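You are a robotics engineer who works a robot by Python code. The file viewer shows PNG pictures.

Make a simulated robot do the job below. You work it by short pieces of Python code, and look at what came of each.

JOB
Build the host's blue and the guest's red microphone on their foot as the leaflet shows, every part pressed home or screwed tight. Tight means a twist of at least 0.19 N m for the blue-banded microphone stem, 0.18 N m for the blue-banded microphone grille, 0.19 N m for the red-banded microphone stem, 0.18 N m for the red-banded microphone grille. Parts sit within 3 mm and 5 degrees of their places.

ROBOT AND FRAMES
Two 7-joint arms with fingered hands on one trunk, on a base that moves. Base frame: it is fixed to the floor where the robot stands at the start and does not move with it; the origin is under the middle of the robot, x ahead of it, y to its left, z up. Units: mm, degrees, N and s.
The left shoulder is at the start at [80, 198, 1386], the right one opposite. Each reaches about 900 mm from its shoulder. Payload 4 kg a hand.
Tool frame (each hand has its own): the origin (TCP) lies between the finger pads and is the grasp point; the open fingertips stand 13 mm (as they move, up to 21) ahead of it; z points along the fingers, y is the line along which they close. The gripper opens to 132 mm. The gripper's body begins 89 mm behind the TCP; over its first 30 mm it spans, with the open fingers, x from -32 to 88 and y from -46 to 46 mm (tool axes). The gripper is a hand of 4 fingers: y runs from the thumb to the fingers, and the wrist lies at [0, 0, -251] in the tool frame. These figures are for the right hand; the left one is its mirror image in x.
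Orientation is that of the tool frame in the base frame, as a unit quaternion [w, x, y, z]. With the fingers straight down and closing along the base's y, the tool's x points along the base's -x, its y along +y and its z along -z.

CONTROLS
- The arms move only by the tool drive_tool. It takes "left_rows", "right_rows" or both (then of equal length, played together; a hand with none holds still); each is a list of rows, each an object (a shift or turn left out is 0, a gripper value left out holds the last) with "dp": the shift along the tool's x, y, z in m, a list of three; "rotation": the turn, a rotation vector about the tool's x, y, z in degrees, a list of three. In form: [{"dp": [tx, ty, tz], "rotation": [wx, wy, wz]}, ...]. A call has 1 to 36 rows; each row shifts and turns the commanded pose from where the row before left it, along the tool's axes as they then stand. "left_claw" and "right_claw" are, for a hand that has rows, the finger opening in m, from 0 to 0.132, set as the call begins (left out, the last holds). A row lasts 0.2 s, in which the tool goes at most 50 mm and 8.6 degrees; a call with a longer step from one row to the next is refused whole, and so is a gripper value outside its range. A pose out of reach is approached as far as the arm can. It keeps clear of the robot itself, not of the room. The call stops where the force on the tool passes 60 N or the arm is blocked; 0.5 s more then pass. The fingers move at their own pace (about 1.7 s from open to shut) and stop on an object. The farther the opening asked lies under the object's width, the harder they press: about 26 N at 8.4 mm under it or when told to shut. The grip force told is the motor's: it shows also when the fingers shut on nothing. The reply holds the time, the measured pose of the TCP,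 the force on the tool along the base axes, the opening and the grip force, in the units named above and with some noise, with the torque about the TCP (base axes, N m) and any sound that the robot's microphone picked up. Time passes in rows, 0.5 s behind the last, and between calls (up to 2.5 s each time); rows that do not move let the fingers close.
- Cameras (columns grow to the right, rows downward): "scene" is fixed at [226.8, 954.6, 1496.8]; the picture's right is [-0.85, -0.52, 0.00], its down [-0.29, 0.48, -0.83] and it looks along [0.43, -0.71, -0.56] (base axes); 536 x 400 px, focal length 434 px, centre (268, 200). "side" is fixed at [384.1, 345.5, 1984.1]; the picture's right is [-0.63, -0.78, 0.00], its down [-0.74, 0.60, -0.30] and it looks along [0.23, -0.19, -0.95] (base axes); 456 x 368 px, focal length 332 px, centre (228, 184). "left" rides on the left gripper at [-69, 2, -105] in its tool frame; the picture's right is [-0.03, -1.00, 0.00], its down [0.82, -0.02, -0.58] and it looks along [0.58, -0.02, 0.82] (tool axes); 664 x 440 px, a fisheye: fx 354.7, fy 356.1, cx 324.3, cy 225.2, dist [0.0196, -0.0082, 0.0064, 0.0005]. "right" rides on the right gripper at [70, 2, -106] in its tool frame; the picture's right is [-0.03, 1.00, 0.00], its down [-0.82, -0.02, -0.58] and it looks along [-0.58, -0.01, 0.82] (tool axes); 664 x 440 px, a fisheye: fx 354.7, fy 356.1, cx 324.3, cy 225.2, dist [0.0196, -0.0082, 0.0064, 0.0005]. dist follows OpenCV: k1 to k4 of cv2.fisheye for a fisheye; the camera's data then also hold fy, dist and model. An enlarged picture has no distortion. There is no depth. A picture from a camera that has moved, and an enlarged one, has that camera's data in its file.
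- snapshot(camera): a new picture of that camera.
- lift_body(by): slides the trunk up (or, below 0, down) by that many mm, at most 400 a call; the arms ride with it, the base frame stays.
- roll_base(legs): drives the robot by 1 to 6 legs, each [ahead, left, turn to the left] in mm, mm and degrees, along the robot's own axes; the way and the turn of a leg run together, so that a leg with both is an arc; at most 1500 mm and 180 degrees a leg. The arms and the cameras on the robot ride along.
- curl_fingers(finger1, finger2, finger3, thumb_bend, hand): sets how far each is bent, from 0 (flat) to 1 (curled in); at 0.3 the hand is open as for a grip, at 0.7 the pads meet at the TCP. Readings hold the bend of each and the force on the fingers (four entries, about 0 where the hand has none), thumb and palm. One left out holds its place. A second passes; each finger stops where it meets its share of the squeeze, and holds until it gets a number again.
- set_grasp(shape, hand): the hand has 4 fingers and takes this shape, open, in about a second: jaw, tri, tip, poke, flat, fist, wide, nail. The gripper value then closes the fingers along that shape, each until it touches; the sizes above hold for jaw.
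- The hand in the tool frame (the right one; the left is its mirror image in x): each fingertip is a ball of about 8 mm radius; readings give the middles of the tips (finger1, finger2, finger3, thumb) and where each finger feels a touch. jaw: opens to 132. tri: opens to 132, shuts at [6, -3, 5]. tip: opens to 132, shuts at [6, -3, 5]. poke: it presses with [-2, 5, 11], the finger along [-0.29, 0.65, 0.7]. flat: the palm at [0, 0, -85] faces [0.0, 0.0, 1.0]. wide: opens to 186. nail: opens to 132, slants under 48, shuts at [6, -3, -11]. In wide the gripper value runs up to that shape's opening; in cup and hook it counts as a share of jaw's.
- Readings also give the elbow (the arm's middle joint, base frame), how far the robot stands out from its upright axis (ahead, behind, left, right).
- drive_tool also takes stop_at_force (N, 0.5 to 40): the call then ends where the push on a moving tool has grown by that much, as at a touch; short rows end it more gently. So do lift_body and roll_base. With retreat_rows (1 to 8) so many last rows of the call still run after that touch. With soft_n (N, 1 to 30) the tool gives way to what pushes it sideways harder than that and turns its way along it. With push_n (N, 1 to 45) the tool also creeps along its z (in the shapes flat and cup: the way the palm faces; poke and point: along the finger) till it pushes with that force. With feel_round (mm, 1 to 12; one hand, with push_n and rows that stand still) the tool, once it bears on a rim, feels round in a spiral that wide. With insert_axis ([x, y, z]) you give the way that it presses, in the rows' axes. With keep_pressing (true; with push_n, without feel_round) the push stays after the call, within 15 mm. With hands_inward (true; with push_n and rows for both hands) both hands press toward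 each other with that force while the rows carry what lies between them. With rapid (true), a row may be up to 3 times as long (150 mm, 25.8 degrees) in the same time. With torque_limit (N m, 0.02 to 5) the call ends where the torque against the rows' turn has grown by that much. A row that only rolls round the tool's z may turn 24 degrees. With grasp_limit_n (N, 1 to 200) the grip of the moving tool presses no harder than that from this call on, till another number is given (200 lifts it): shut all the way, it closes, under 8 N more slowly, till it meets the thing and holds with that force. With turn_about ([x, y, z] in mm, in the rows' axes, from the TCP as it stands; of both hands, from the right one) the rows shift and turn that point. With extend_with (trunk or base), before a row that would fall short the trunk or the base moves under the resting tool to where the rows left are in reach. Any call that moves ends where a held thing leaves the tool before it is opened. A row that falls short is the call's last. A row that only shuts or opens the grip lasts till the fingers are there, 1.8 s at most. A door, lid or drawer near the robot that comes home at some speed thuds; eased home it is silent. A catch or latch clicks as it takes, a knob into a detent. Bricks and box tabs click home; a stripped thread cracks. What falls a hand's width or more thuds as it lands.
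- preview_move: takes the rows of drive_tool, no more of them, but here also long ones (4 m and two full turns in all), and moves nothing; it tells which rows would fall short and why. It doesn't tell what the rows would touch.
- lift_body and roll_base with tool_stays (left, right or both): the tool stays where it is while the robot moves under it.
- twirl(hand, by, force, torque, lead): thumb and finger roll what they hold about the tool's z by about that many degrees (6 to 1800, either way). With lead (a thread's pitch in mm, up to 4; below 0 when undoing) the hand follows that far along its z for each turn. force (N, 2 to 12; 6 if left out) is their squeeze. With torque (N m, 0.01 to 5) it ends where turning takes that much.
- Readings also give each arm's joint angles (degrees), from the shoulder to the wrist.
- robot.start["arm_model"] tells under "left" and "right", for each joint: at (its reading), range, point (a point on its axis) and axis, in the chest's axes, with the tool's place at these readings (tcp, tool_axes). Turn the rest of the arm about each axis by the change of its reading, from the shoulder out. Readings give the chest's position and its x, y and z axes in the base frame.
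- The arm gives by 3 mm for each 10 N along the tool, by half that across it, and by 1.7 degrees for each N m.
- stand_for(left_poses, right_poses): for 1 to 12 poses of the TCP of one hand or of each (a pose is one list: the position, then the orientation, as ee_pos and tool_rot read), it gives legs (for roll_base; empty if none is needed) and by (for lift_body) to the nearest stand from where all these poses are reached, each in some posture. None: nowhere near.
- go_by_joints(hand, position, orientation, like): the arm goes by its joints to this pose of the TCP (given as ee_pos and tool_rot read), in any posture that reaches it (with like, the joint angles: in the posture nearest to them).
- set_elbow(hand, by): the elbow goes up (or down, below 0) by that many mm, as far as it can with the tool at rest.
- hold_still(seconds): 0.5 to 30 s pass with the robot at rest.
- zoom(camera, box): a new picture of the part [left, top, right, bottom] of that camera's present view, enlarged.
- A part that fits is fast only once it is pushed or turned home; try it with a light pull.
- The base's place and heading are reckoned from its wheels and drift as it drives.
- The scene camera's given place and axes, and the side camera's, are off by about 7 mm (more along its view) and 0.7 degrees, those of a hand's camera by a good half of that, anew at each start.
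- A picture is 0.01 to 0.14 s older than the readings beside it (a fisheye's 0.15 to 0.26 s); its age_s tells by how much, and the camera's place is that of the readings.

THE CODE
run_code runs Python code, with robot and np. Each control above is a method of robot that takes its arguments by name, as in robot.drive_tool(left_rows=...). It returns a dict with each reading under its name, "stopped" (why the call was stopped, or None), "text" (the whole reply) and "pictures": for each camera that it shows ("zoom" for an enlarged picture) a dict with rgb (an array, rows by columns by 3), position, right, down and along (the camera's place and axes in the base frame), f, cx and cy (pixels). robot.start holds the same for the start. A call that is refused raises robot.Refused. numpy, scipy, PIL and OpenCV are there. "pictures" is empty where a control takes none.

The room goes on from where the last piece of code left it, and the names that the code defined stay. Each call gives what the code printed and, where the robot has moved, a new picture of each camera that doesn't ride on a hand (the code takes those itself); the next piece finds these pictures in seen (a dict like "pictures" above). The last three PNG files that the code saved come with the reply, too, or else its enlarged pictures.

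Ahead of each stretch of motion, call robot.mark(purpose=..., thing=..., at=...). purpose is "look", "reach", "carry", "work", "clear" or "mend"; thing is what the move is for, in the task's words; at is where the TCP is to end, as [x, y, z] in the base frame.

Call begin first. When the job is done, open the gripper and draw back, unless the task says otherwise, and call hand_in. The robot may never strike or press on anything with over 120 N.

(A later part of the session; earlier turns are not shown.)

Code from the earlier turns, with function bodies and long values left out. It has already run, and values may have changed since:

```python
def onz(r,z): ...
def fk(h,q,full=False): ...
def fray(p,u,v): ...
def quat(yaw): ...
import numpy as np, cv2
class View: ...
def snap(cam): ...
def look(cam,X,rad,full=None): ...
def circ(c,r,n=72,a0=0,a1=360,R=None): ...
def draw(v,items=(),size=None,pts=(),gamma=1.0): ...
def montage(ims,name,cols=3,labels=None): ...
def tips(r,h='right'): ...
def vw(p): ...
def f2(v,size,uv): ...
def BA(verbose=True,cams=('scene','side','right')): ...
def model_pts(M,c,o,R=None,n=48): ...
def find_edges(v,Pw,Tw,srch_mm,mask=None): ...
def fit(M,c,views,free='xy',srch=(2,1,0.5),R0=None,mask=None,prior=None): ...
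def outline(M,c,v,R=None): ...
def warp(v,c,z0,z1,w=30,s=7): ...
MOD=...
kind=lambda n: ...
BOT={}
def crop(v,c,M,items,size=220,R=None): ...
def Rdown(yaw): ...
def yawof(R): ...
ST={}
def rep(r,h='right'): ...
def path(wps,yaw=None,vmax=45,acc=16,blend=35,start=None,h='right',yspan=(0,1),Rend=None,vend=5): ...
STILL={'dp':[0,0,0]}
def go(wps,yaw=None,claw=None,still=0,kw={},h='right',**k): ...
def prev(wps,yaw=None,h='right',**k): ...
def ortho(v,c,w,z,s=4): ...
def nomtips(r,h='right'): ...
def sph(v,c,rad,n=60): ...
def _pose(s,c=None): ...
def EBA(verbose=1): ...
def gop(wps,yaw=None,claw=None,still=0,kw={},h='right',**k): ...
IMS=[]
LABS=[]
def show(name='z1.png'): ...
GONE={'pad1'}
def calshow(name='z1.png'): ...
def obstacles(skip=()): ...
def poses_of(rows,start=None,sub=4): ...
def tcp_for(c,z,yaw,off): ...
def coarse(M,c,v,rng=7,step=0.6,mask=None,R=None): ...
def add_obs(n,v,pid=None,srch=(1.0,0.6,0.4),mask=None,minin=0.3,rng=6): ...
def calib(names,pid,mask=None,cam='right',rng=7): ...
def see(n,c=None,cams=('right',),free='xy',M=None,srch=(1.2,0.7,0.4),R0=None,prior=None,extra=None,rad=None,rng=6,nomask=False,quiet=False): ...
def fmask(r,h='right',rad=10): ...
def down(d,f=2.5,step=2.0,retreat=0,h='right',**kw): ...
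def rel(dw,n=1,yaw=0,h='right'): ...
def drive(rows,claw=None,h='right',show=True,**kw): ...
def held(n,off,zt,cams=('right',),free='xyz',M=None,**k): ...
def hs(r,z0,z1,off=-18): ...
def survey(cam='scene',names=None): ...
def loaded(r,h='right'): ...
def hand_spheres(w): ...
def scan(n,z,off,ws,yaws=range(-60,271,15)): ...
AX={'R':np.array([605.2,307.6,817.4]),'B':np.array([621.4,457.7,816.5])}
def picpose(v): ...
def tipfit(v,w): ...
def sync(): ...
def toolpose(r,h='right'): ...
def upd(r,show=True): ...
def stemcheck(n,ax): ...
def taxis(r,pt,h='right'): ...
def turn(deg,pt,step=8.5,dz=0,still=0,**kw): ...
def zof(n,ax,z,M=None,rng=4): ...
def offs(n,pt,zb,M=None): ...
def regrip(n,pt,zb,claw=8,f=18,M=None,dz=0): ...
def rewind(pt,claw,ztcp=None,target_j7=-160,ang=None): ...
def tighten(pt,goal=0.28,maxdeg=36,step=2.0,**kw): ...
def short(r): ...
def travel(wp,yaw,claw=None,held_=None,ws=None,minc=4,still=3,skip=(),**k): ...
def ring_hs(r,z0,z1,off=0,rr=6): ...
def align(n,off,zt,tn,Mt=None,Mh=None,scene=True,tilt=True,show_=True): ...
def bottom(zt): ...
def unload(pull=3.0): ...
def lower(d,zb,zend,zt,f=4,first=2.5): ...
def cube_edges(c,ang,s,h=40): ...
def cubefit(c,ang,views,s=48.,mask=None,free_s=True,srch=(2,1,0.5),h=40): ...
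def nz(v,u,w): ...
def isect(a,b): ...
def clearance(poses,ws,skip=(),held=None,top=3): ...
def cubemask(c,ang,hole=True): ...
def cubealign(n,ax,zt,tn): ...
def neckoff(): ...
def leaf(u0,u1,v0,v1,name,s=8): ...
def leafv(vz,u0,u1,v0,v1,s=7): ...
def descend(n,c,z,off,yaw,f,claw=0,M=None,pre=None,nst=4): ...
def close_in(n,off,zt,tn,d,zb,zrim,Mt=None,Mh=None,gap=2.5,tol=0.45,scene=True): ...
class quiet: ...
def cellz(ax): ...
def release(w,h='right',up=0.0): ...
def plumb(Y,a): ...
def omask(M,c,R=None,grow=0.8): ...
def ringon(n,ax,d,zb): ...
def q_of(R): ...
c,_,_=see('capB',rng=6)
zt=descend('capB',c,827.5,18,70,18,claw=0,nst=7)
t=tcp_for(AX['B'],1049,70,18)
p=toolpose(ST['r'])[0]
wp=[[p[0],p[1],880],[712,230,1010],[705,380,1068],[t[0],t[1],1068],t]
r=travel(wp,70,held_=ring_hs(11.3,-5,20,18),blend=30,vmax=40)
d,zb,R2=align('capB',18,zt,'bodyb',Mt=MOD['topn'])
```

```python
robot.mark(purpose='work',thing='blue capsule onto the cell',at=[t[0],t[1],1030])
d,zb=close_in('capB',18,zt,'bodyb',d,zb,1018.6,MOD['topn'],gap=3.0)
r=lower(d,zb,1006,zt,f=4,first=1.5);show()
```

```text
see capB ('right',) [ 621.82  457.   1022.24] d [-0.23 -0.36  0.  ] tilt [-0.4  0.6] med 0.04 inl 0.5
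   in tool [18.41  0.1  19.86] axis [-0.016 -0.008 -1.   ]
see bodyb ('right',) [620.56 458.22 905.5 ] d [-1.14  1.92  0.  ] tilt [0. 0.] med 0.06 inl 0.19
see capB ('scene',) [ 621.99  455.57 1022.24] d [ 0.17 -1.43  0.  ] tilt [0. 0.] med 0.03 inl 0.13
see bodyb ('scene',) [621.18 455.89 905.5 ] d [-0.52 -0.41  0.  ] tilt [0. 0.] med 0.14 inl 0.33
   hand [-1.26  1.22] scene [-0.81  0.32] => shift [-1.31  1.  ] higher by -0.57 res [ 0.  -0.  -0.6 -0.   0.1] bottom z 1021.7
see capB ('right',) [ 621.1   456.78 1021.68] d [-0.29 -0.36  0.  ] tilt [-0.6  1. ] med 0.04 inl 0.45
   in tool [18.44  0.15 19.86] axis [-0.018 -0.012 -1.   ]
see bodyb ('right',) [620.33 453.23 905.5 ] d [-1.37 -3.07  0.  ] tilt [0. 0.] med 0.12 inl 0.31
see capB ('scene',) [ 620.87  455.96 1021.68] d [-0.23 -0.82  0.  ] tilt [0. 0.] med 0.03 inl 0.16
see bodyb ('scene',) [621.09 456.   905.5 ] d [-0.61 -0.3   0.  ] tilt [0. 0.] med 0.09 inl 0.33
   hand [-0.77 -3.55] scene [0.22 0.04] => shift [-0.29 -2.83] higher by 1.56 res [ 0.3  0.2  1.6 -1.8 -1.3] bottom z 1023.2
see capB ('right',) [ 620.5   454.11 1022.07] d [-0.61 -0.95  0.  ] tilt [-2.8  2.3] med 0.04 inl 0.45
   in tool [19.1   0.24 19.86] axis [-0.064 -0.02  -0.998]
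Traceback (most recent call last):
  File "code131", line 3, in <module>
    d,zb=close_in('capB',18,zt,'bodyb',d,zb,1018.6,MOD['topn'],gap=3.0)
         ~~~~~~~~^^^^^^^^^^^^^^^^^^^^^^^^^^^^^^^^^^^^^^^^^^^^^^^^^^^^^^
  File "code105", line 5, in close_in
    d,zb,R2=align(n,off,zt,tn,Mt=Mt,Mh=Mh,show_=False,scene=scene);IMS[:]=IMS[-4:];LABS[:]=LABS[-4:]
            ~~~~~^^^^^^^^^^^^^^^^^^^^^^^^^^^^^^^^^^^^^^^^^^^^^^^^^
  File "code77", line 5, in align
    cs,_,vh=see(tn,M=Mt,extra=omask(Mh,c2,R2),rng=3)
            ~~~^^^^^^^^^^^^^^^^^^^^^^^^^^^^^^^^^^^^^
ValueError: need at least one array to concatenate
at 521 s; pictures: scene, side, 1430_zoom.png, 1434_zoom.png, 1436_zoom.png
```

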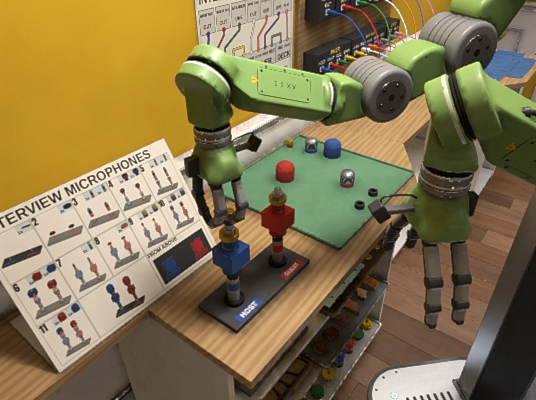

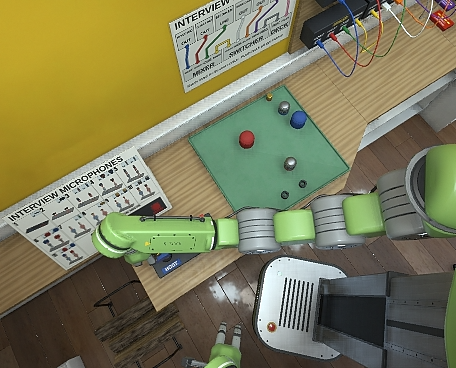

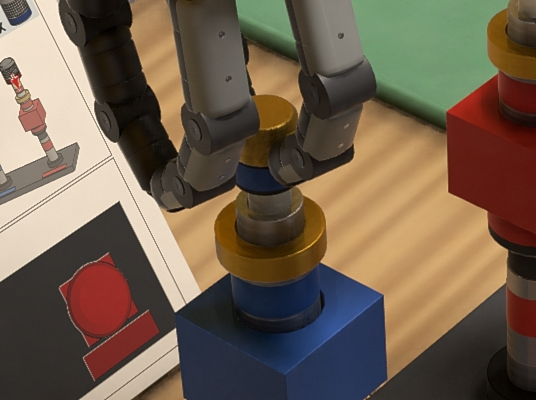

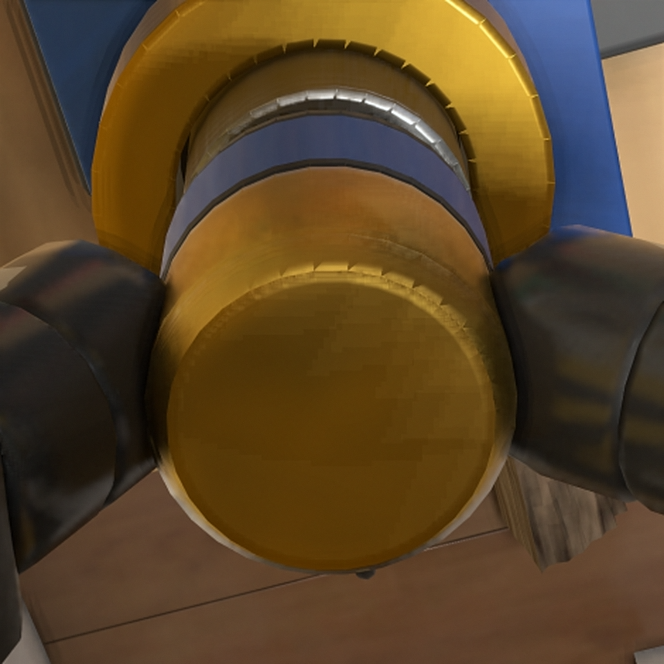

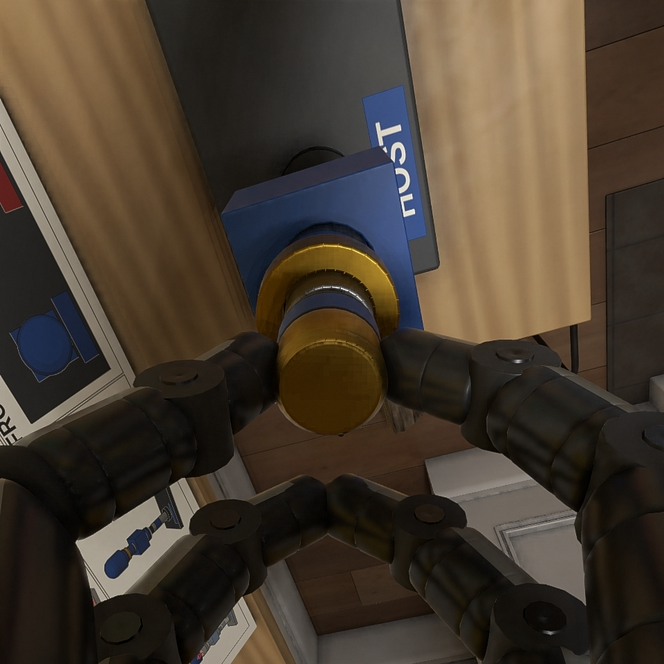

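```python
IMS.clear();LABS.clear()
r=upd(robot.hold_still(seconds=0.5))
p,R=toolpose(r);cc=p+R@np.array([18.42,0.13,zt]);print('cap bottom',cc)
ex=omask({'seg':[(0,12,0,26)],'circ':[],'h':26},cc,np.eye(3))
cr,_,_=see('ringb',extra=ex,rng=3)
c3,_,vs=see('capB',cc,('scene',),rng=4)
c4,_,_=see('bodyb',cams=('scene',),M=MOD['topn'],extra=omask(MOD['cap'],c3,np.eye(3)),rng=3)
c5,_,_=see('ringb',cams=('scene',),rng=3)
print('hand ring-cap',(cr-cc)[:2].round(2),'scene neck-cap',(c4-c3)[:2].round(2),'scene neck-ring',(c4-c5)[:2].round(2))
show()
```

```text
t 521.7 p [ 627.3  472.  1042.1] yaw 69.9 tilt 0.3 F [0.2, -0.2, -0.2] T [-0.01, -0.02, -0.01] w 13.4 g 18.1 ff [14.9, 0.0, 0.0, 0.0, 14.9, 0.1] J7 22.2 chest 1426.8 | stop: None
    left_mean force: [-0.03, -0.21, 0.11] / right_mean force: [0.28, 0.28, -0.43] / right_touch: [[18.6, 11.1, 4.3], -, -, [18.1, -10.9, 4.1]] / stops so far: 1
cap bottom [ 620.78801823  454.85964002 1022.13727903]
see ringb ('right',) [621.61 457.38 990.  ] d [-0.09  1.08  0.  ] tilt [0. 0.] med 0.05 inl 0.38
see capB ('scene',) [ 620.77  454.06 1022.14] d [-0.01 -0.8   0.  ] tilt [0. 0.] med 0.05 inl 0.14
see bodyb ('scene',) [621.21 455.84 905.5 ] d [-0.49 -0.46  0.  ] tilt [0. 0.] med 0.1 inl 0.39
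see ringb ('scene',) [622.06 455.37 990.  ] d [ 0.36 -0.93  0.  ] tilt [0. 0.] med 0.06 inl 0.49
hand ring-cap [0.82 2.52] scene neck-cap [0.44 1.78] scene neck-ring [-0.85  0.47]
at 522 s; pictures: scene, side, z1.png
```

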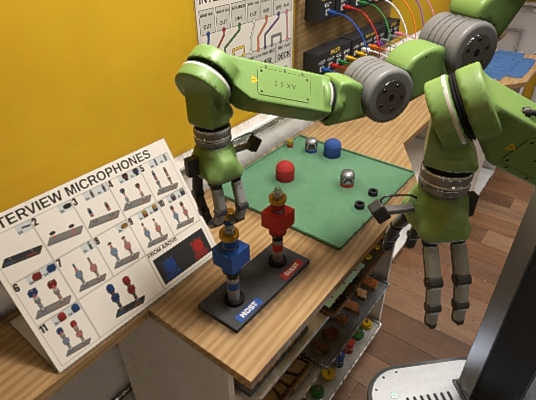

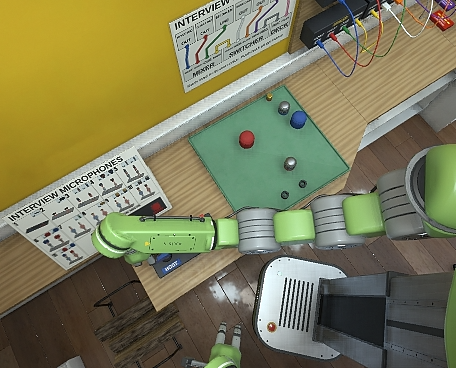

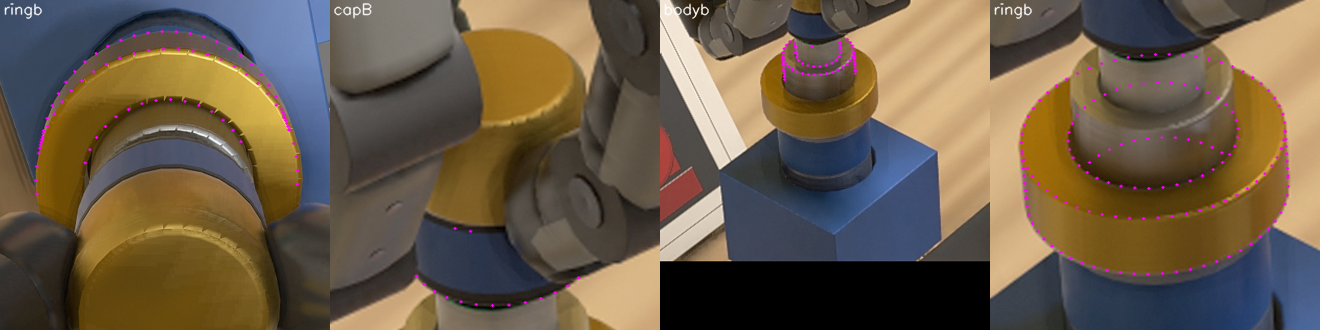

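```python
r=lower(np.array([0.2,2.2]),1022.1,1006,zt,f=4,first=1.2)
IMS.clear();LABS.clear()
IMS.append(draw(look('scene',np.r_[AX['B'][:2],1012],35),[],400));LABS.append('scene')
IMS.append(draw(look('right',np.r_[AX['B'][:2],1015],30),[],400));LABS.append('hand');show()
```

```text
t 524.1 p [ 626.6  474.7 1030.6] yaw 70.0 tilt 0.2 F [0.0, -0.8, -0.2] T [-0.01, -0.02, -0.01] w 13.4 g 18.1 ff [14.9, 0.0, 0.0, 0.0, 14.9, 0.1] J7 24.4 chest 1426.7 | stop: stopped in row 9 (right hand): the force on the tool changed by as much as was asked; the commanded pose now lies on the row's line, as far along as the tool got
    right_touch: [[17.9, 10.8, 3.3], -, -, [19.5, -11.6, 3.7]] / right joints allow a turn about the tool's z of: [150.0, -210.0] / heard: snap / stops so far: 1 / stopped in row 9 (right hand): the force on the tool changed by as much as was asked; the commanded pose now lies on the row's line, as far along as the tool got
bottom 1011.0
at 524 s; pictures: scene, side, z1.png
```

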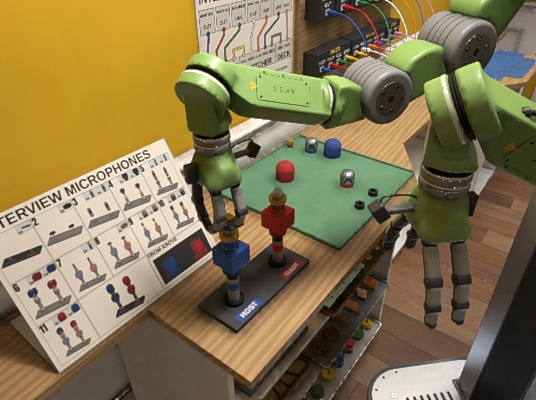

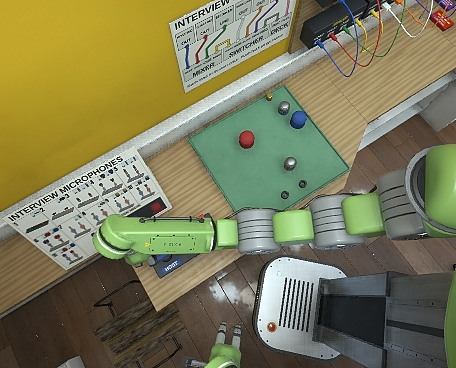

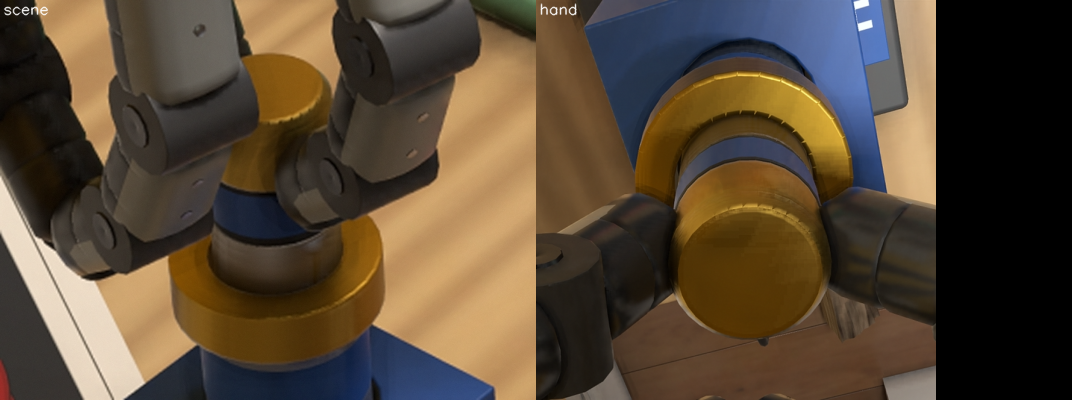

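```python
r=drive([STILL]*4,push_n=8);print('bottom',bottom(zt));r=unload(2.5);print('bottom',bottom(zt))
robot.mark(purpose='clear',thing='blue capsule',at=(toolpose(ST['r'])[0]+[0,0,40]).tolist())
r=release(40);BOT['capb']=np.r_[AX['B'][:2],1010.5]
see('capb',free='xyz',rng=3);see('capR',cams=('side',));show()
```

```text
t 525.0 p [ 627.3  474.5 1028.7] yaw 69.9 tilt 0.3 F [-0.2, -0.9, 9.1] T [-0.14, 0.06, 0.04] w 13.9 g 18.4 ff [17.3, 0.0, 0.1, 0.0, 17.9, 0.0] J7 24.9 chest 1427.0 | stop: None
    left_mean force: [0.31, -0.04, -0.08] / right_mean force: [0.01, -0.95, 5.59] / right_touch: [[18.6, 11.9, 3.9], -, -, [18.9, -11.0, 3.7]] / right joints allow a turn about the tool's z of: [150.0, -210.0] / stops so far: 1
bottom 1009.3
t 525.9 p [ 627.4  474.9 1030.6] yaw 70.0 tilt 0.1 F [1.6, -0.3, -1.0] T [0.03, -0.02, 0.06] w 13.9 g 17.9 ff [15.4, 0.0, 0.1, 0.0, 17.2, 0.0] J7 24.2 chest 1426.9 | stop: None
    left_mean force: [0.01, -0.02, -0.26] / right_mean force: [1.08, 0.0, -0.87] / right_touch: [[17.3, 12.7, 3.8], -, -, [19.3, -11.7, 3.7]] / right joints allow a turn about the tool's z of: [150.0, -210.0] / stops so far: 1
    pull [1.08, 0.0, -0.87]
bottom 1010.5
t 527.7 p [ 627.6  475.3 1030.9] yaw 70.1 tilt 0.2 F [0.1, 0.3, -0.8] T [0.01, -0.04, 0.01] w 41.3 g 0.0 ff [0.0, 0.1, 0.0, 0.1, 0.1, 0.1] J7 24.3 chest 1426.6 | stop: None
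    left_mean force: [-0.15, 0.13, -0.14] / right_mean force: [0.56, -0.03, -0.35] / right joints allow a turn about the tool's z of: [150.0, -210.0] / stops so far: 1
see capb ('right',) [ 621.69  456.65 1002.96] d [-0.01  0.35 -7.54] tilt [0. 0.] med 0.08 inl 0.74
see capR ('side',) [ 874.01 -228.34  807.7 ] d [-2.19  1.36  0.  ] tilt [0. 0.] med 0.06 inl 0.47
at 528 s; pictures: scene, side, z1.png
```

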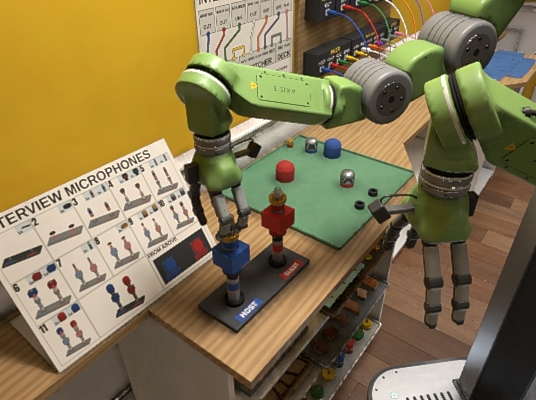

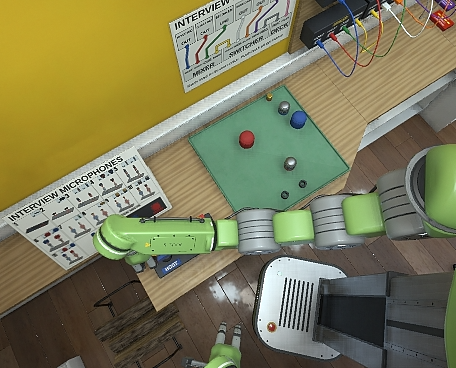

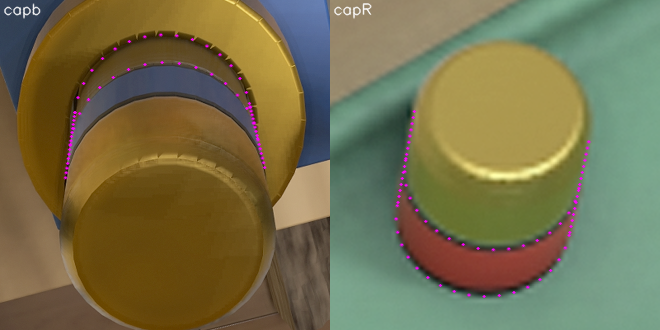

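```python
scan('capR',827.5,18,[34],range(-100,130,10))
scan('capR',827.5,-18,[34],range(-40,130,10))
for y in (-70,-60,-50,50,60,70,80,90):
    print(y,clearance([(tcp_for(BOT['capR'],827.5+dz,y,18),Rdown(y)) for dz in(0,20,40,70)],[34],skip=['capR'],top=3))
print(0,clearance([(tcp_for(BOT['capR'],827.5+dz,0,-18),Rdown(0)) for dz in(0,20,40,70)],[34],skip=['capR'],top=3))
```

```text
capR 18 -100:-24 -90:-28 -80:-33 -70:-35 -60:-36 -50:-34 -40:-31 -30:-25 -20:-22 -10:-22 0:-22 10:-22 20:-27 30:-32 40:-35 50:-36 60:-34 70:-32 80:-27 90:-24 100:-22 110:-19 120:-14
capR -18 -40:-7 -30:-3 -20:4 -10:10 0:14 10:13 20:5 30:-3 40:-10 50:-16 60:-20 70:-23 80:-24 90:-28 100:-33 110:-35 120:-36
-70 [('wall', -35.0), ('grB', 6.7), ('patchbox', 14.1)]
-60 [('wall', -35.5), ('grB', 12.0), ('patchbox', 18.7)]
-50 [('wall', -34.0), ('grB', 18.3), ('patchbox', 23.5)]
50 [('wall', -35.6), ('grB', 26.3), ('patchbox', 33.0)]
60 [('wall', -34.5), ('grB', 19.2), ('patchbox', 26.9)]
70 [('wall', -31.6), ('grB', 12.8), ('patchbox', 22.4)]
80 [('wall', -26.8), ('grB', 7.2), ('patchbox', 19.5)]
90 [('wall', -24.3), ('grB', 4.0), ('patchbox', 18.3)]
0 [('wall', 13.5), ('grB', 15.5), ('patchbox', 37.3)]
at 528 s; pictures: none, as the robot has not moved
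```

```python
t=tcp_for(BOT['capR'],827.5,1,-18);print(t)
robot.mark(purpose='reach',thing='red capsule',at=t.tolist())
p=toolpose(ST['r'])[0]
wp=[[p[0],p[1],1078],[715,345,1078],[795,50,1075],[t[0]-2,t[1],1072]]
r=travel(wp,1,claw=None,yspan=(0.1,0.96),blend=30,still=0,minc=0,vmax=42)
r=upd(robot.lift_body(by=-190))
r=upd(robot.hold_still(seconds=0.5),False)
c,_,_=see('capR',rng=6);see('grB');show()
```

```text
[ 858.20274149 -230.01414332  827.5       ]
   clear [('capb', 6.5), ('cellpb', 11.5), ('bodyb', 12.8), ('wall', 16.8)]
t 533.1 p [ 852.9 -230.5 1069.8] yaw 1.1 tilt 0.2 F [-0.4, 0.7, 0.3] T [0.03, 0.02, 0.01] w 41.3 g 0.1 ff [0.0, 0.0, 0.1, 0.0, 0.1, 0.0] J7 16.4 chest 1426.8 | stop: None
    right joints allow a turn about the tool's z of: [150.0, -200.0] / stops so far: 1
t 535.9 p [ 853.7 -230.4  882.2] yaw 1.1 tilt 0.2 F [0.2, 0.8, -0.5] T [-0.01, -0.03, 0.02] w 41.3 g 0.0 ff [0.1, 0.0, 0.1, 0.0, 0.0, 0.0] J7 16.4 chest 1238.7 | stop: None
    stops so far: 1
see capR ('right',) [ 876.57 -230.25  807.7 ] d [ 0.37 -0.55  0.  ] tilt [0. 0.] med 0.09 inl 0.62
Traceback (most recent call last):
  File "code136", line 9, in <module>
    c,_,_=see('capR',rng=6);see('grB');show()
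                            ~~~^^^^^^^
ValueError: hidden
at 536 s; pictures: scene, side, 1475_zoom.png, 1477_zoom.png
```

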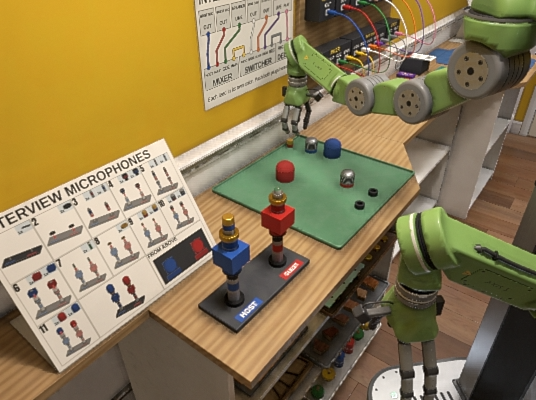

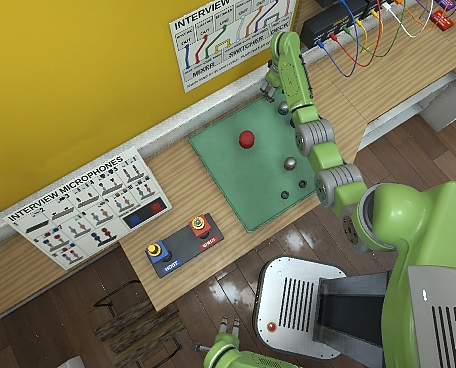

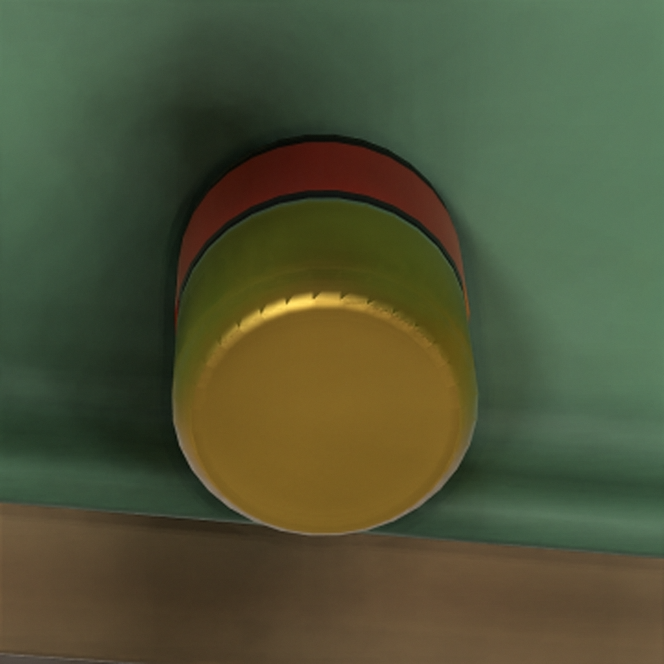

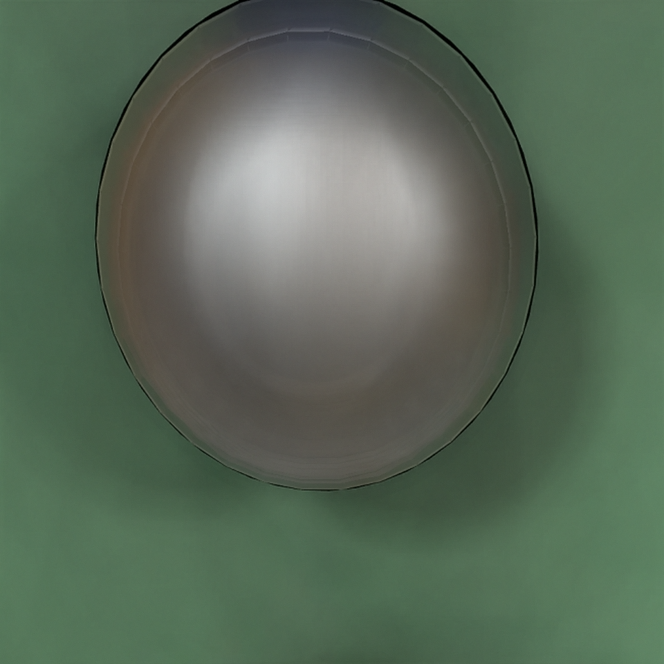

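```python
IMS.clear();LABS.clear()
BOT['capR']=c.copy();BOT['grB']=np.array([800.0,-238.8,807.5])
cl=clearance([(tcp_for(c,827.5+dz,1,-18),Rdown(1)) for dz in(0,20,40)],[35,41],skip=['capR'],top=3);print(cl)
assert cl[0][1]>8
zt=descend('capR',c,827.5,-18,1,18,claw=0,pre=35,nst=7);print(zt)
r=ST['r'];print(r['right_finger forces'],r.get('right_touch'),r['right_fingertips'])
t,c2,R2=held('capR',-18,zt,free='xyab',rng=3,prior=[5,5,2,2]);show()
```

```text
[('wall', 13.0), ('grB', 14.2), ('patchbox', 36.4)]
t 538.1 p [ 857.7 -231.5  827.9] yaw 0.7 tilt 0.3 F [-0.1, -0.2, -0.9] T [-0.03, 0.0, -0.01] w 35.2 g 0.1 ff [0.1, 0.0, 0.0, 0.0, 0.0, 0.1] J7 25.3 chest 1238.7 | stop: None
    left_mean force: [0.1, 0.13, -0.02] / right_mean force: [0.5, -0.27, 0.02] / right joints allow a turn about the tool's z of: [140.0, -200.0] / stops so far: 1
    off [-0.38 -0.09]
t 541.3 p [ 858.  -231.2  826.9] yaw 0.7 tilt 0.3 F [-0.1, -0.8, -0.4] T [-0.01, -0.02, 0.0] w 5.6 g 18.4 ff [0.1, 16.0, 16.0, 0.1, 0.1, 0.1] J7 25.5 chest 1238.7 | stop: None
    left_mean force: [0.09, -0.11, 0.1] / right_mean force: [-0.1, -0.06, 0.0] / right_touch: [-, [-18.8, 10.3, 4.7], [-18.1, -11.2, 5.1], -] / right joints allow a turn about the tool's z of: [140.0, -200.0] / stops so far: 1
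19.171859970752166
[0.1, 16.0, 16.0, 0.1, 0.1, 0.1] [None, [-18.8, 10.3, 4.7], [-18.1, -11.2, 5.1], None] [[18.0, 5.8, 3.1], [-17.8, 15.0, 4.3], [-18.8, -17.2, 5.5], [17.3, -4.2, 4.5]]
see capR ('right',) [ 876.85 -231.8   807.75] d [ 0.82 -0.91  0.  ] tilt [ 0.9 -2.1] med 0.06 inl 0.55
   in tool [-18.81  -0.92  19.17] axis [ 0.035 -0.011 -0.999]
at 541 s; pictures: scene, side, z1.png
```

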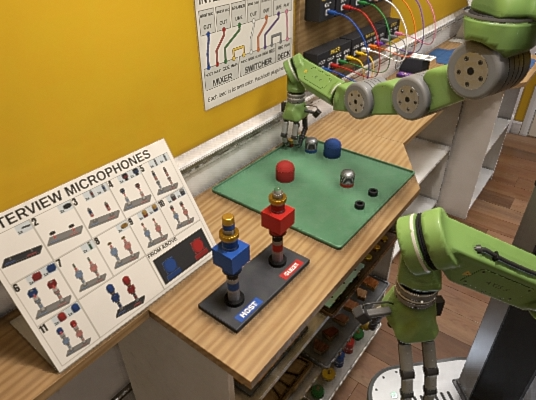

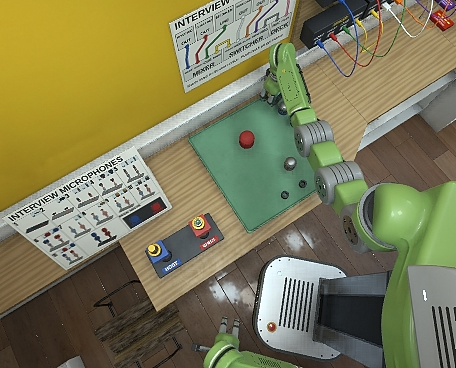

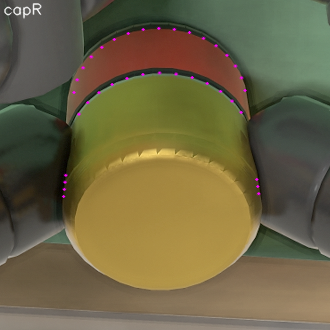

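```python
GONE.add('capR')
tg=tcp_for(AX['R'],1049,110,-18)
robot.mark(purpose='carry',thing='red capsule to the guest microphone',at=[tg[0],tg[1],1030])
MOD['capt']={'seg':[(0,11.3,0,23)],'circ':[(11.3,0),(11.3,11),(11.0,24.6)],'h':25.5}
print('on mat');held('capR',-18,zt,free='xyab',rng=3,prior=[5,5,2,2],M=MOD['capt'])
r=upd(robot.lift_body(by=186))
held('capR',-18,zt,free='xyab',rng=3,prior=[5,5,2,2],M=MOD['capt'])
held('capR',-18,zt,free='xyab',rng=3,prior=[5,5,2,2]);show()
print(r['right_finger forces'])
```

```text
on mat
see capR ('right',) [ 876.88 -231.84  807.75] d [ 0.85 -0.95  0.  ] tilt [ 0.7 -2.5] med 0.1 inl 0.45
   in tool [-18.84  -0.96  19.17] axis [ 0.041 -0.007 -0.999]
t 544.1 p [ 858.1 -231.2 1012.3] yaw 0.7 tilt 0.2 F [-0.5, 0.3, 0.5] T [0.03, 0.03, 0.02] w 5.6 g 18.4 ff [0.0, 16.0, 16.0, 0.1, 0.0, 0.0] J7 25.6 chest 1421.2 | stop: None
    right_touch: [-, [-18.7, 9.7, 5.2], [-18.2, -12.5, 5.5], -] / stops so far: 1
see capR ('right',) [ 875.61 -232.11  993.2 ] d [-0.55 -1.24  0.  ] tilt [-0.2  2.4] med 0.03 inl 0.5
   in tool [-17.44  -1.23  19.17] axis [-0.045  0.007 -0.999]
see capR ('right',) [ 875.67 -232.1   993.2 ] d [-0.49 -1.23  0.  ] tilt [-0.1  2.2] med 0.03 inl 0.61
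   in tool [-17.5   -1.22  19.17] axis [-0.04   0.006 -0.999]
[0.0, 16.0, 16.0, 0.1, 0.0, 0.0]
at 544 s; pictures: scene, side, z1.png
```

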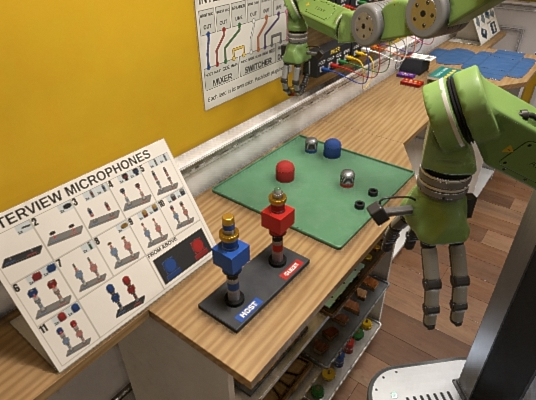

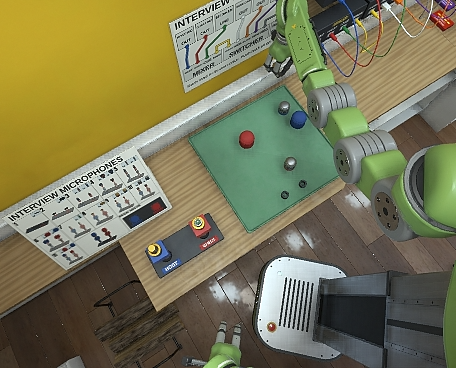

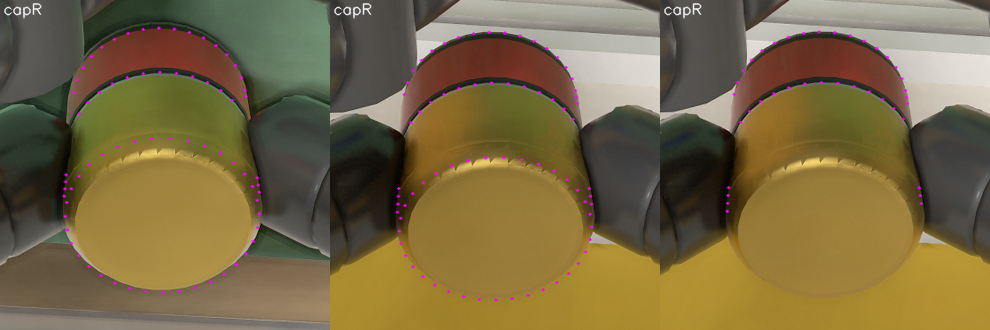

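```python
IMS.clear();LABS.clear()
CT=np.array([-17.6,-1.2,zt])
Y=108;tg=np.r_[AX['R'][:2],1030]-Rdown(Y)@CT;print(tg)
wp=[[790,-20,1040],[700,220,1068],[tg[0],tg[1],1068],tg]
r=travel(wp,Y,held_=ring_hs(11.3,-5,20,-18),blend=30,vmax=36,yspan=(0.05,0.88))
def capalign(n,a,CT,M=None,hr=12,hh=26):
    p,R=toolpose(ST['r']);cc=p+R@CT;print('part bottom',cc.round(2));M=M or MOD[kind(n)]
    ex=omask({'seg':[(0,hr,0,hh)],'circ':[],'h':hh},cc,np.eye(3));out={}
    for k,f in dict(hr=lambda:see('ring'+a,extra=ex,rng=3),hn=lambda:see('body'+a,M=MOD['topn'],extra=ex,rng=2),sc=lambda:see(n,cc,('scene',),rng=4,M=M),
                    sn=lambda:see('body'+a,cams=('scene',),M=MOD['topn'],extra=omask(M,cc,np.eye(3)),rng=3),sr=lambda:see('ring'+a,cams=('scene',),extra=omask(M,cc,np.eye(3)),rng=3)).items():
        try: out[k]=f()[0]
        except ValueError: print('   ',k,'hidden')
    out['hc']=cc
    for u,v in [('hr','hc'),('hn','hc'),('sn','sc'),('sr','sc'),('sn','sr')]:
        if u in out and v in out: print(u,'-',v,(out[u]-out[v])[:2].round(2))
    return out
o=capalign('capR','r',CT);show()
```

```text
[ 609.09743128  290.19058492 1049.17185997]
   clear [('cellpr', 8.6), ('wall', 15.0), ('bodyr', 18.2), ('ringr', 28.7)]
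t 549.5 p [ 610.3  290.9 1051. ] yaw 108.0 tilt 0.0 F [-1.1, 0.4, -0.3] T [-0.01, 0.01, -0.01] w 5.6 g 18.3 ff [0.0, 16.0, 16.0, 0.0, 0.1, 0.0] J7 -44.7 chest 1421.7 | stop: None
    left_mean force: [-0.12, 0.16, -0.16] / right_mean force: [0.03, -0.25, -0.09] / right_touch: [-, [-19.2, 10.5, 4.6], [-18.2, -13.3, 4.9], -] / right joints allow a turn about the tool's z of: [220.0, -140.0] / stops so far: 1
part bottom [ 606.02  308.03 1031.86]
see ringr ('right',) [603.25 304.55 990.5 ] d [-1.55 -2.75  0.  ] tilt [0. 0.] med 0.03 inl 0.06
see bodyr ('right',) [605.74 305.82 906.  ] d [ 0.94 -1.48  0.  ] tilt [0. 0.] med 0.02 inl 0.09
see capR ('scene',) [ 605.62  308.47 1031.86] d [-0.4   0.44  0.  ] tilt [0. 0.] med 0.02 inl 0.31
see bodyr ('scene',) [604.26 308.98 906.  ] d [-0.54  1.68  0.  ] tilt [0. 0.] med 0.12 inl 0.47
see ringr ('scene',) [604.9  308.34 990.5 ] d [0.1  1.04 0.  ] tilt [0. 0.] med 0.05 inl 0.51
hr - hc [-2.78 -3.49]
hn - hc [-0.28 -2.21]
sn - sc [-1.36  0.51]
sr - sc [-0.72 -0.13]
sn - sr [-0.64  0.63]
at 549 s; pictures: scene, side, z1.png
```

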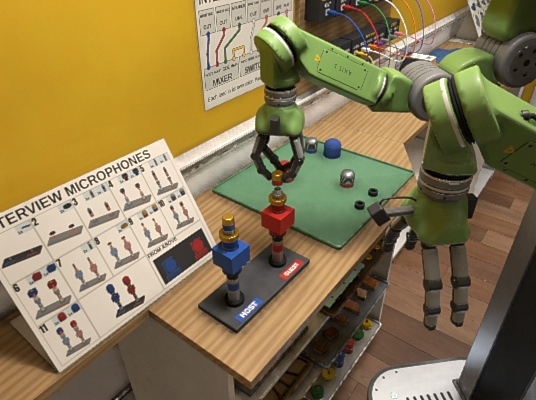

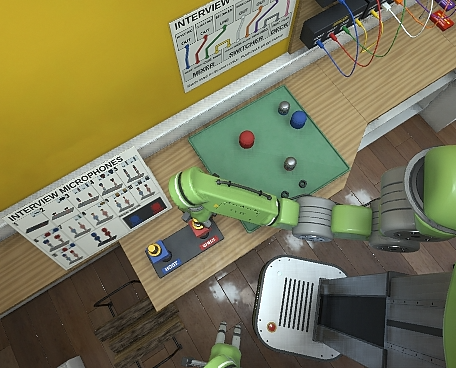

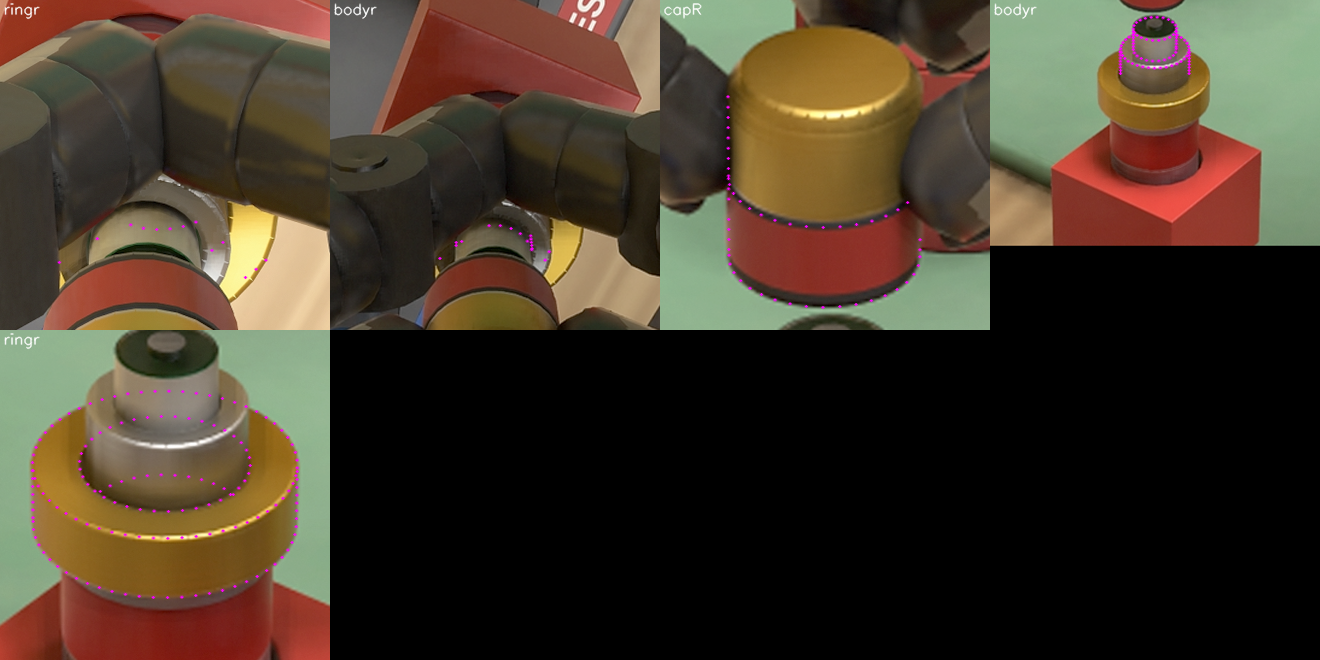

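```python
IMS.clear();LABS.clear()
robot.mark(purpose='work',thing='red capsule onto the cell',at=[tg[0],tg[1],1030])
r=drive(rel([-0.9,-0.3,-9.5],2)+[STILL]*3)
BOT['bodyr'][2]=905.4;BOT['ringr'][2]=990.2;BOT['bodyb'][2]=905.3
with quiet(): o=capalign('capR','r',CT)
IMS.clear();LABS.clear()
print({k:v.round(2) for k,v in o.items()}, (o['sn']-o['sc'])[:2].round(2))
cc=o['hc'];v=look('right',cc+[0,0,-6],20)
IMS.append(draw(v,[outline(MOD['topn'],np.r_[cc[:2],905.4],v),outline(MOD['cap'],cc,v)],640));LABS.append('hand, target drawn under the capsule')
v=look('scene',cc+[0,0,0],22)
IMS.append(draw(v,[outline(MOD['topn'],np.r_[o['sc'][:2],905.4],v),outline(MOD['cap'],o['sc'],v)],640));LABS.append('scene');show()
```

```text
t 550.5 p [ 607.2  289.  1040.9] yaw 108.1 tilt 0.0 F [0.5, -0.2, -0.4] T [0.02, -0.02, 0.01] w 5.6 g 18.5 ff [0.0, 16.0, 16.0, 0.0, 0.0, 0.0] J7 -41.1 chest 1422.8 | stop: None
    left_mean force: [0.33, -0.16, -0.32] / right_mean force: [0.16, -0.08, -0.48] / right_touch: [-, [-18.9, 9.6, 5.3], [-17.2, -13.3, 4.6], -] / right joints allow a turn about the tool's z of: [220.0, -140.0] / stops so far: 1
part bottom [ 602.93  306.12 1021.68]
hr - hc [0.76 2.33]
hn - hc [-0.04  2.3 ]
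sn - sc [1.38 0.15]
sr - sc [ 1.83 -0.14]
sn - sr [-0.45  0.29]
{'hr': array([603.69, 308.45, 990.2 ]), 'hn': array([602.9 , 308.42, 905.4 ]), 'sc': array([ 603.29,  308.17, 1021.68]), 'sn': array([604.67, 308.32, 905.4 ]), 'sr': array([605.12, 308.03, 990.2 ]), 'hc': array([ 602.93,  306.12, 1021.68])} [1.38 0.15]
at 551 s; pictures: scene, side, z1.png
```

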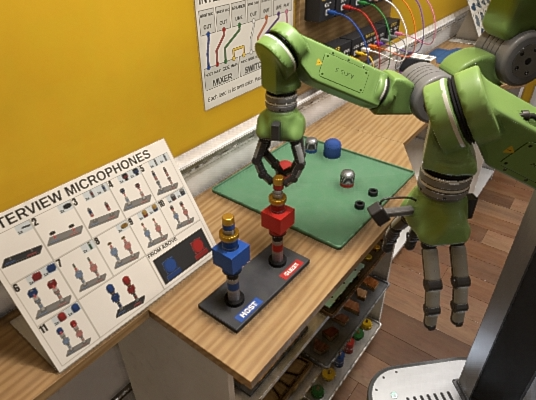

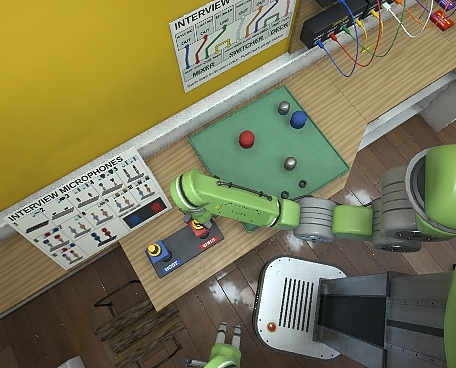

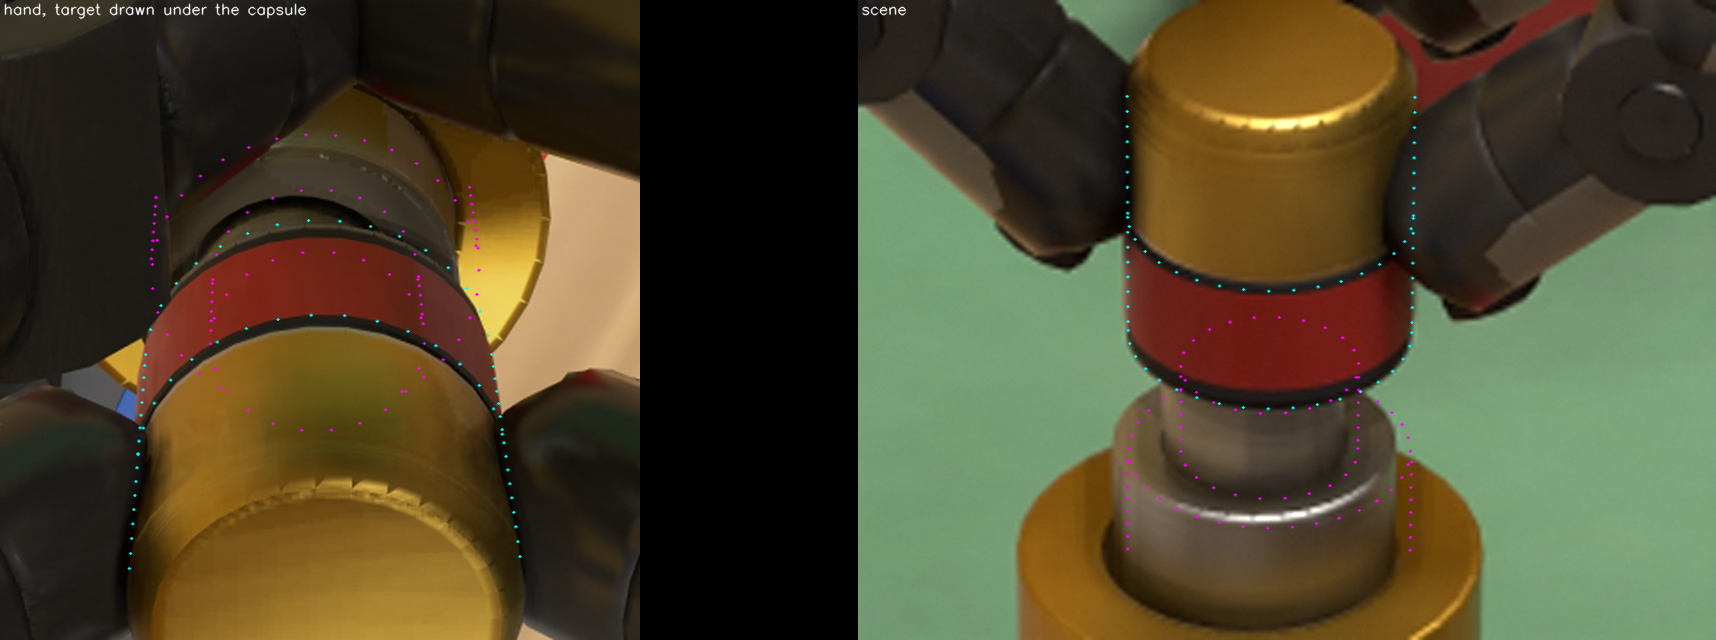

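```python
r=lower(np.array([1.1,0.5]),1021.7,1006,zt,f=4,first=1.0)
IMS.clear();LABS.clear()
IMS.append(draw(look('scene',np.r_[AX['R'][:2],1015],30),[],400));LABS.append('scene')
IMS.append(draw(look('right',np.r_[AX['R'][:2],1015],30),[],400));LABS.append('hand');show()
```

```text
t 552.0 p [ 610.   291.5 1039.3] yaw 108.1 tilt 0.0 F [0.6, -0.4, 1.3] T [0.03, 0.02, -0.02] w 5.7 g 18.0 ff [0.1, 16.9, 17.1, 0.0, 0.0, 0.1] J7 -40.7 chest 1422.7 | stop: stopped in row 5 (right hand): the force on the tool changed by as much as was asked; the commanded pose now lies on the row's line, as far along as the tool got
    right_touch: [-, [-18.9, 9.8, 5.5], [-17.8, -12.8, 4.5], -] / right joints allow a turn about the tool's z of: [220.0, -150.0] / stops so far: 1 / stopped in row 5 (right hand): the force on the tool changed by as much as was asked; the commanded pose now lies on the row's line, as far along as the tool got
bottom 1019.3
at 552 s; pictures: scene, side, z1.png
```

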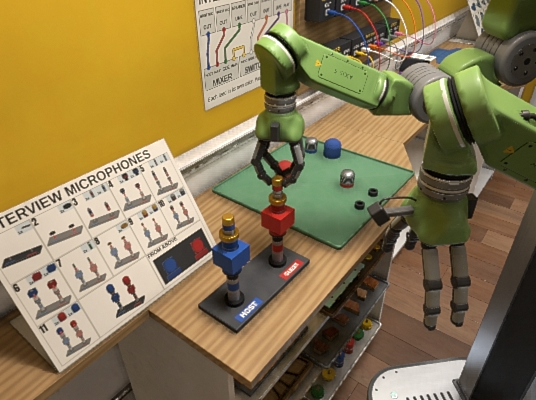

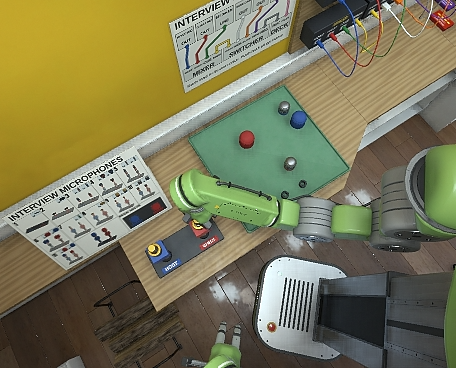

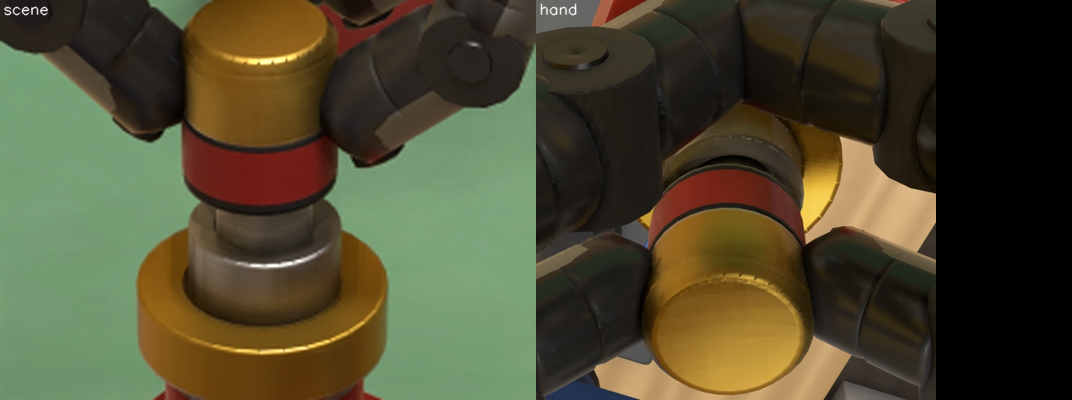

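```python
def closelook(n,a,CT):
    r=upd(robot.hold_still(seconds=0.5))
    with quiet(): o=capalign(n,a,CT)
    IMS.clear();LABS.clear()
    cc=o['hc'];zb_=BOT['body'+a][2];v=look('right',cc+[0,0,-6],20)
    IMS.append(draw(v,[outline(MOD['topn'],np.r_[cc[:2],zb_],v),outline(MOD[kind(n)],cc,v)],640));LABS.append('hand, target drawn under the part')
    v=look('scene',cc+[0,0,0],22)
    IMS.append(draw(v,[outline(MOD['topn'],np.r_[o['sc'][:2],zb_],v),outline(MOD[kind(n)],o['sc'],v)],640));LABS.append('scene');show();return o
o=closelook('capR','r',CT)
```

```text
t 552.7 p [ 610.2  291.7 1039.2] yaw 108.1 tilt 0.0 F [0.3, -0.5, 0.7] T [0.05, 0.0, 0.01] w 5.7 g 17.8 ff [0.1, 17.0, 17.0, 0.0, 0.0, 0.0] J7 -40.7 chest 1422.8 | stop: None
    left_mean force: [-0.18, 0.19, 0.09] / right_mean force: [0.0, -0.17, 0.61] / right_touch: [-, [-19.4, 10.7, 5.2], [-17.5, -13.2, 5.3], -] / stops so far: 1
part bottom [ 605.82  308.81 1020.01]
hr - hc [-1.05 -0.94]
hn - hc [-0.98  0.69]
sn - sc [-0.44 -0.85]
sr - sc [ 0.07 -1.06]
sn - sr [-0.51  0.21]
at 553 s; pictures: scene, side, z1.png
```

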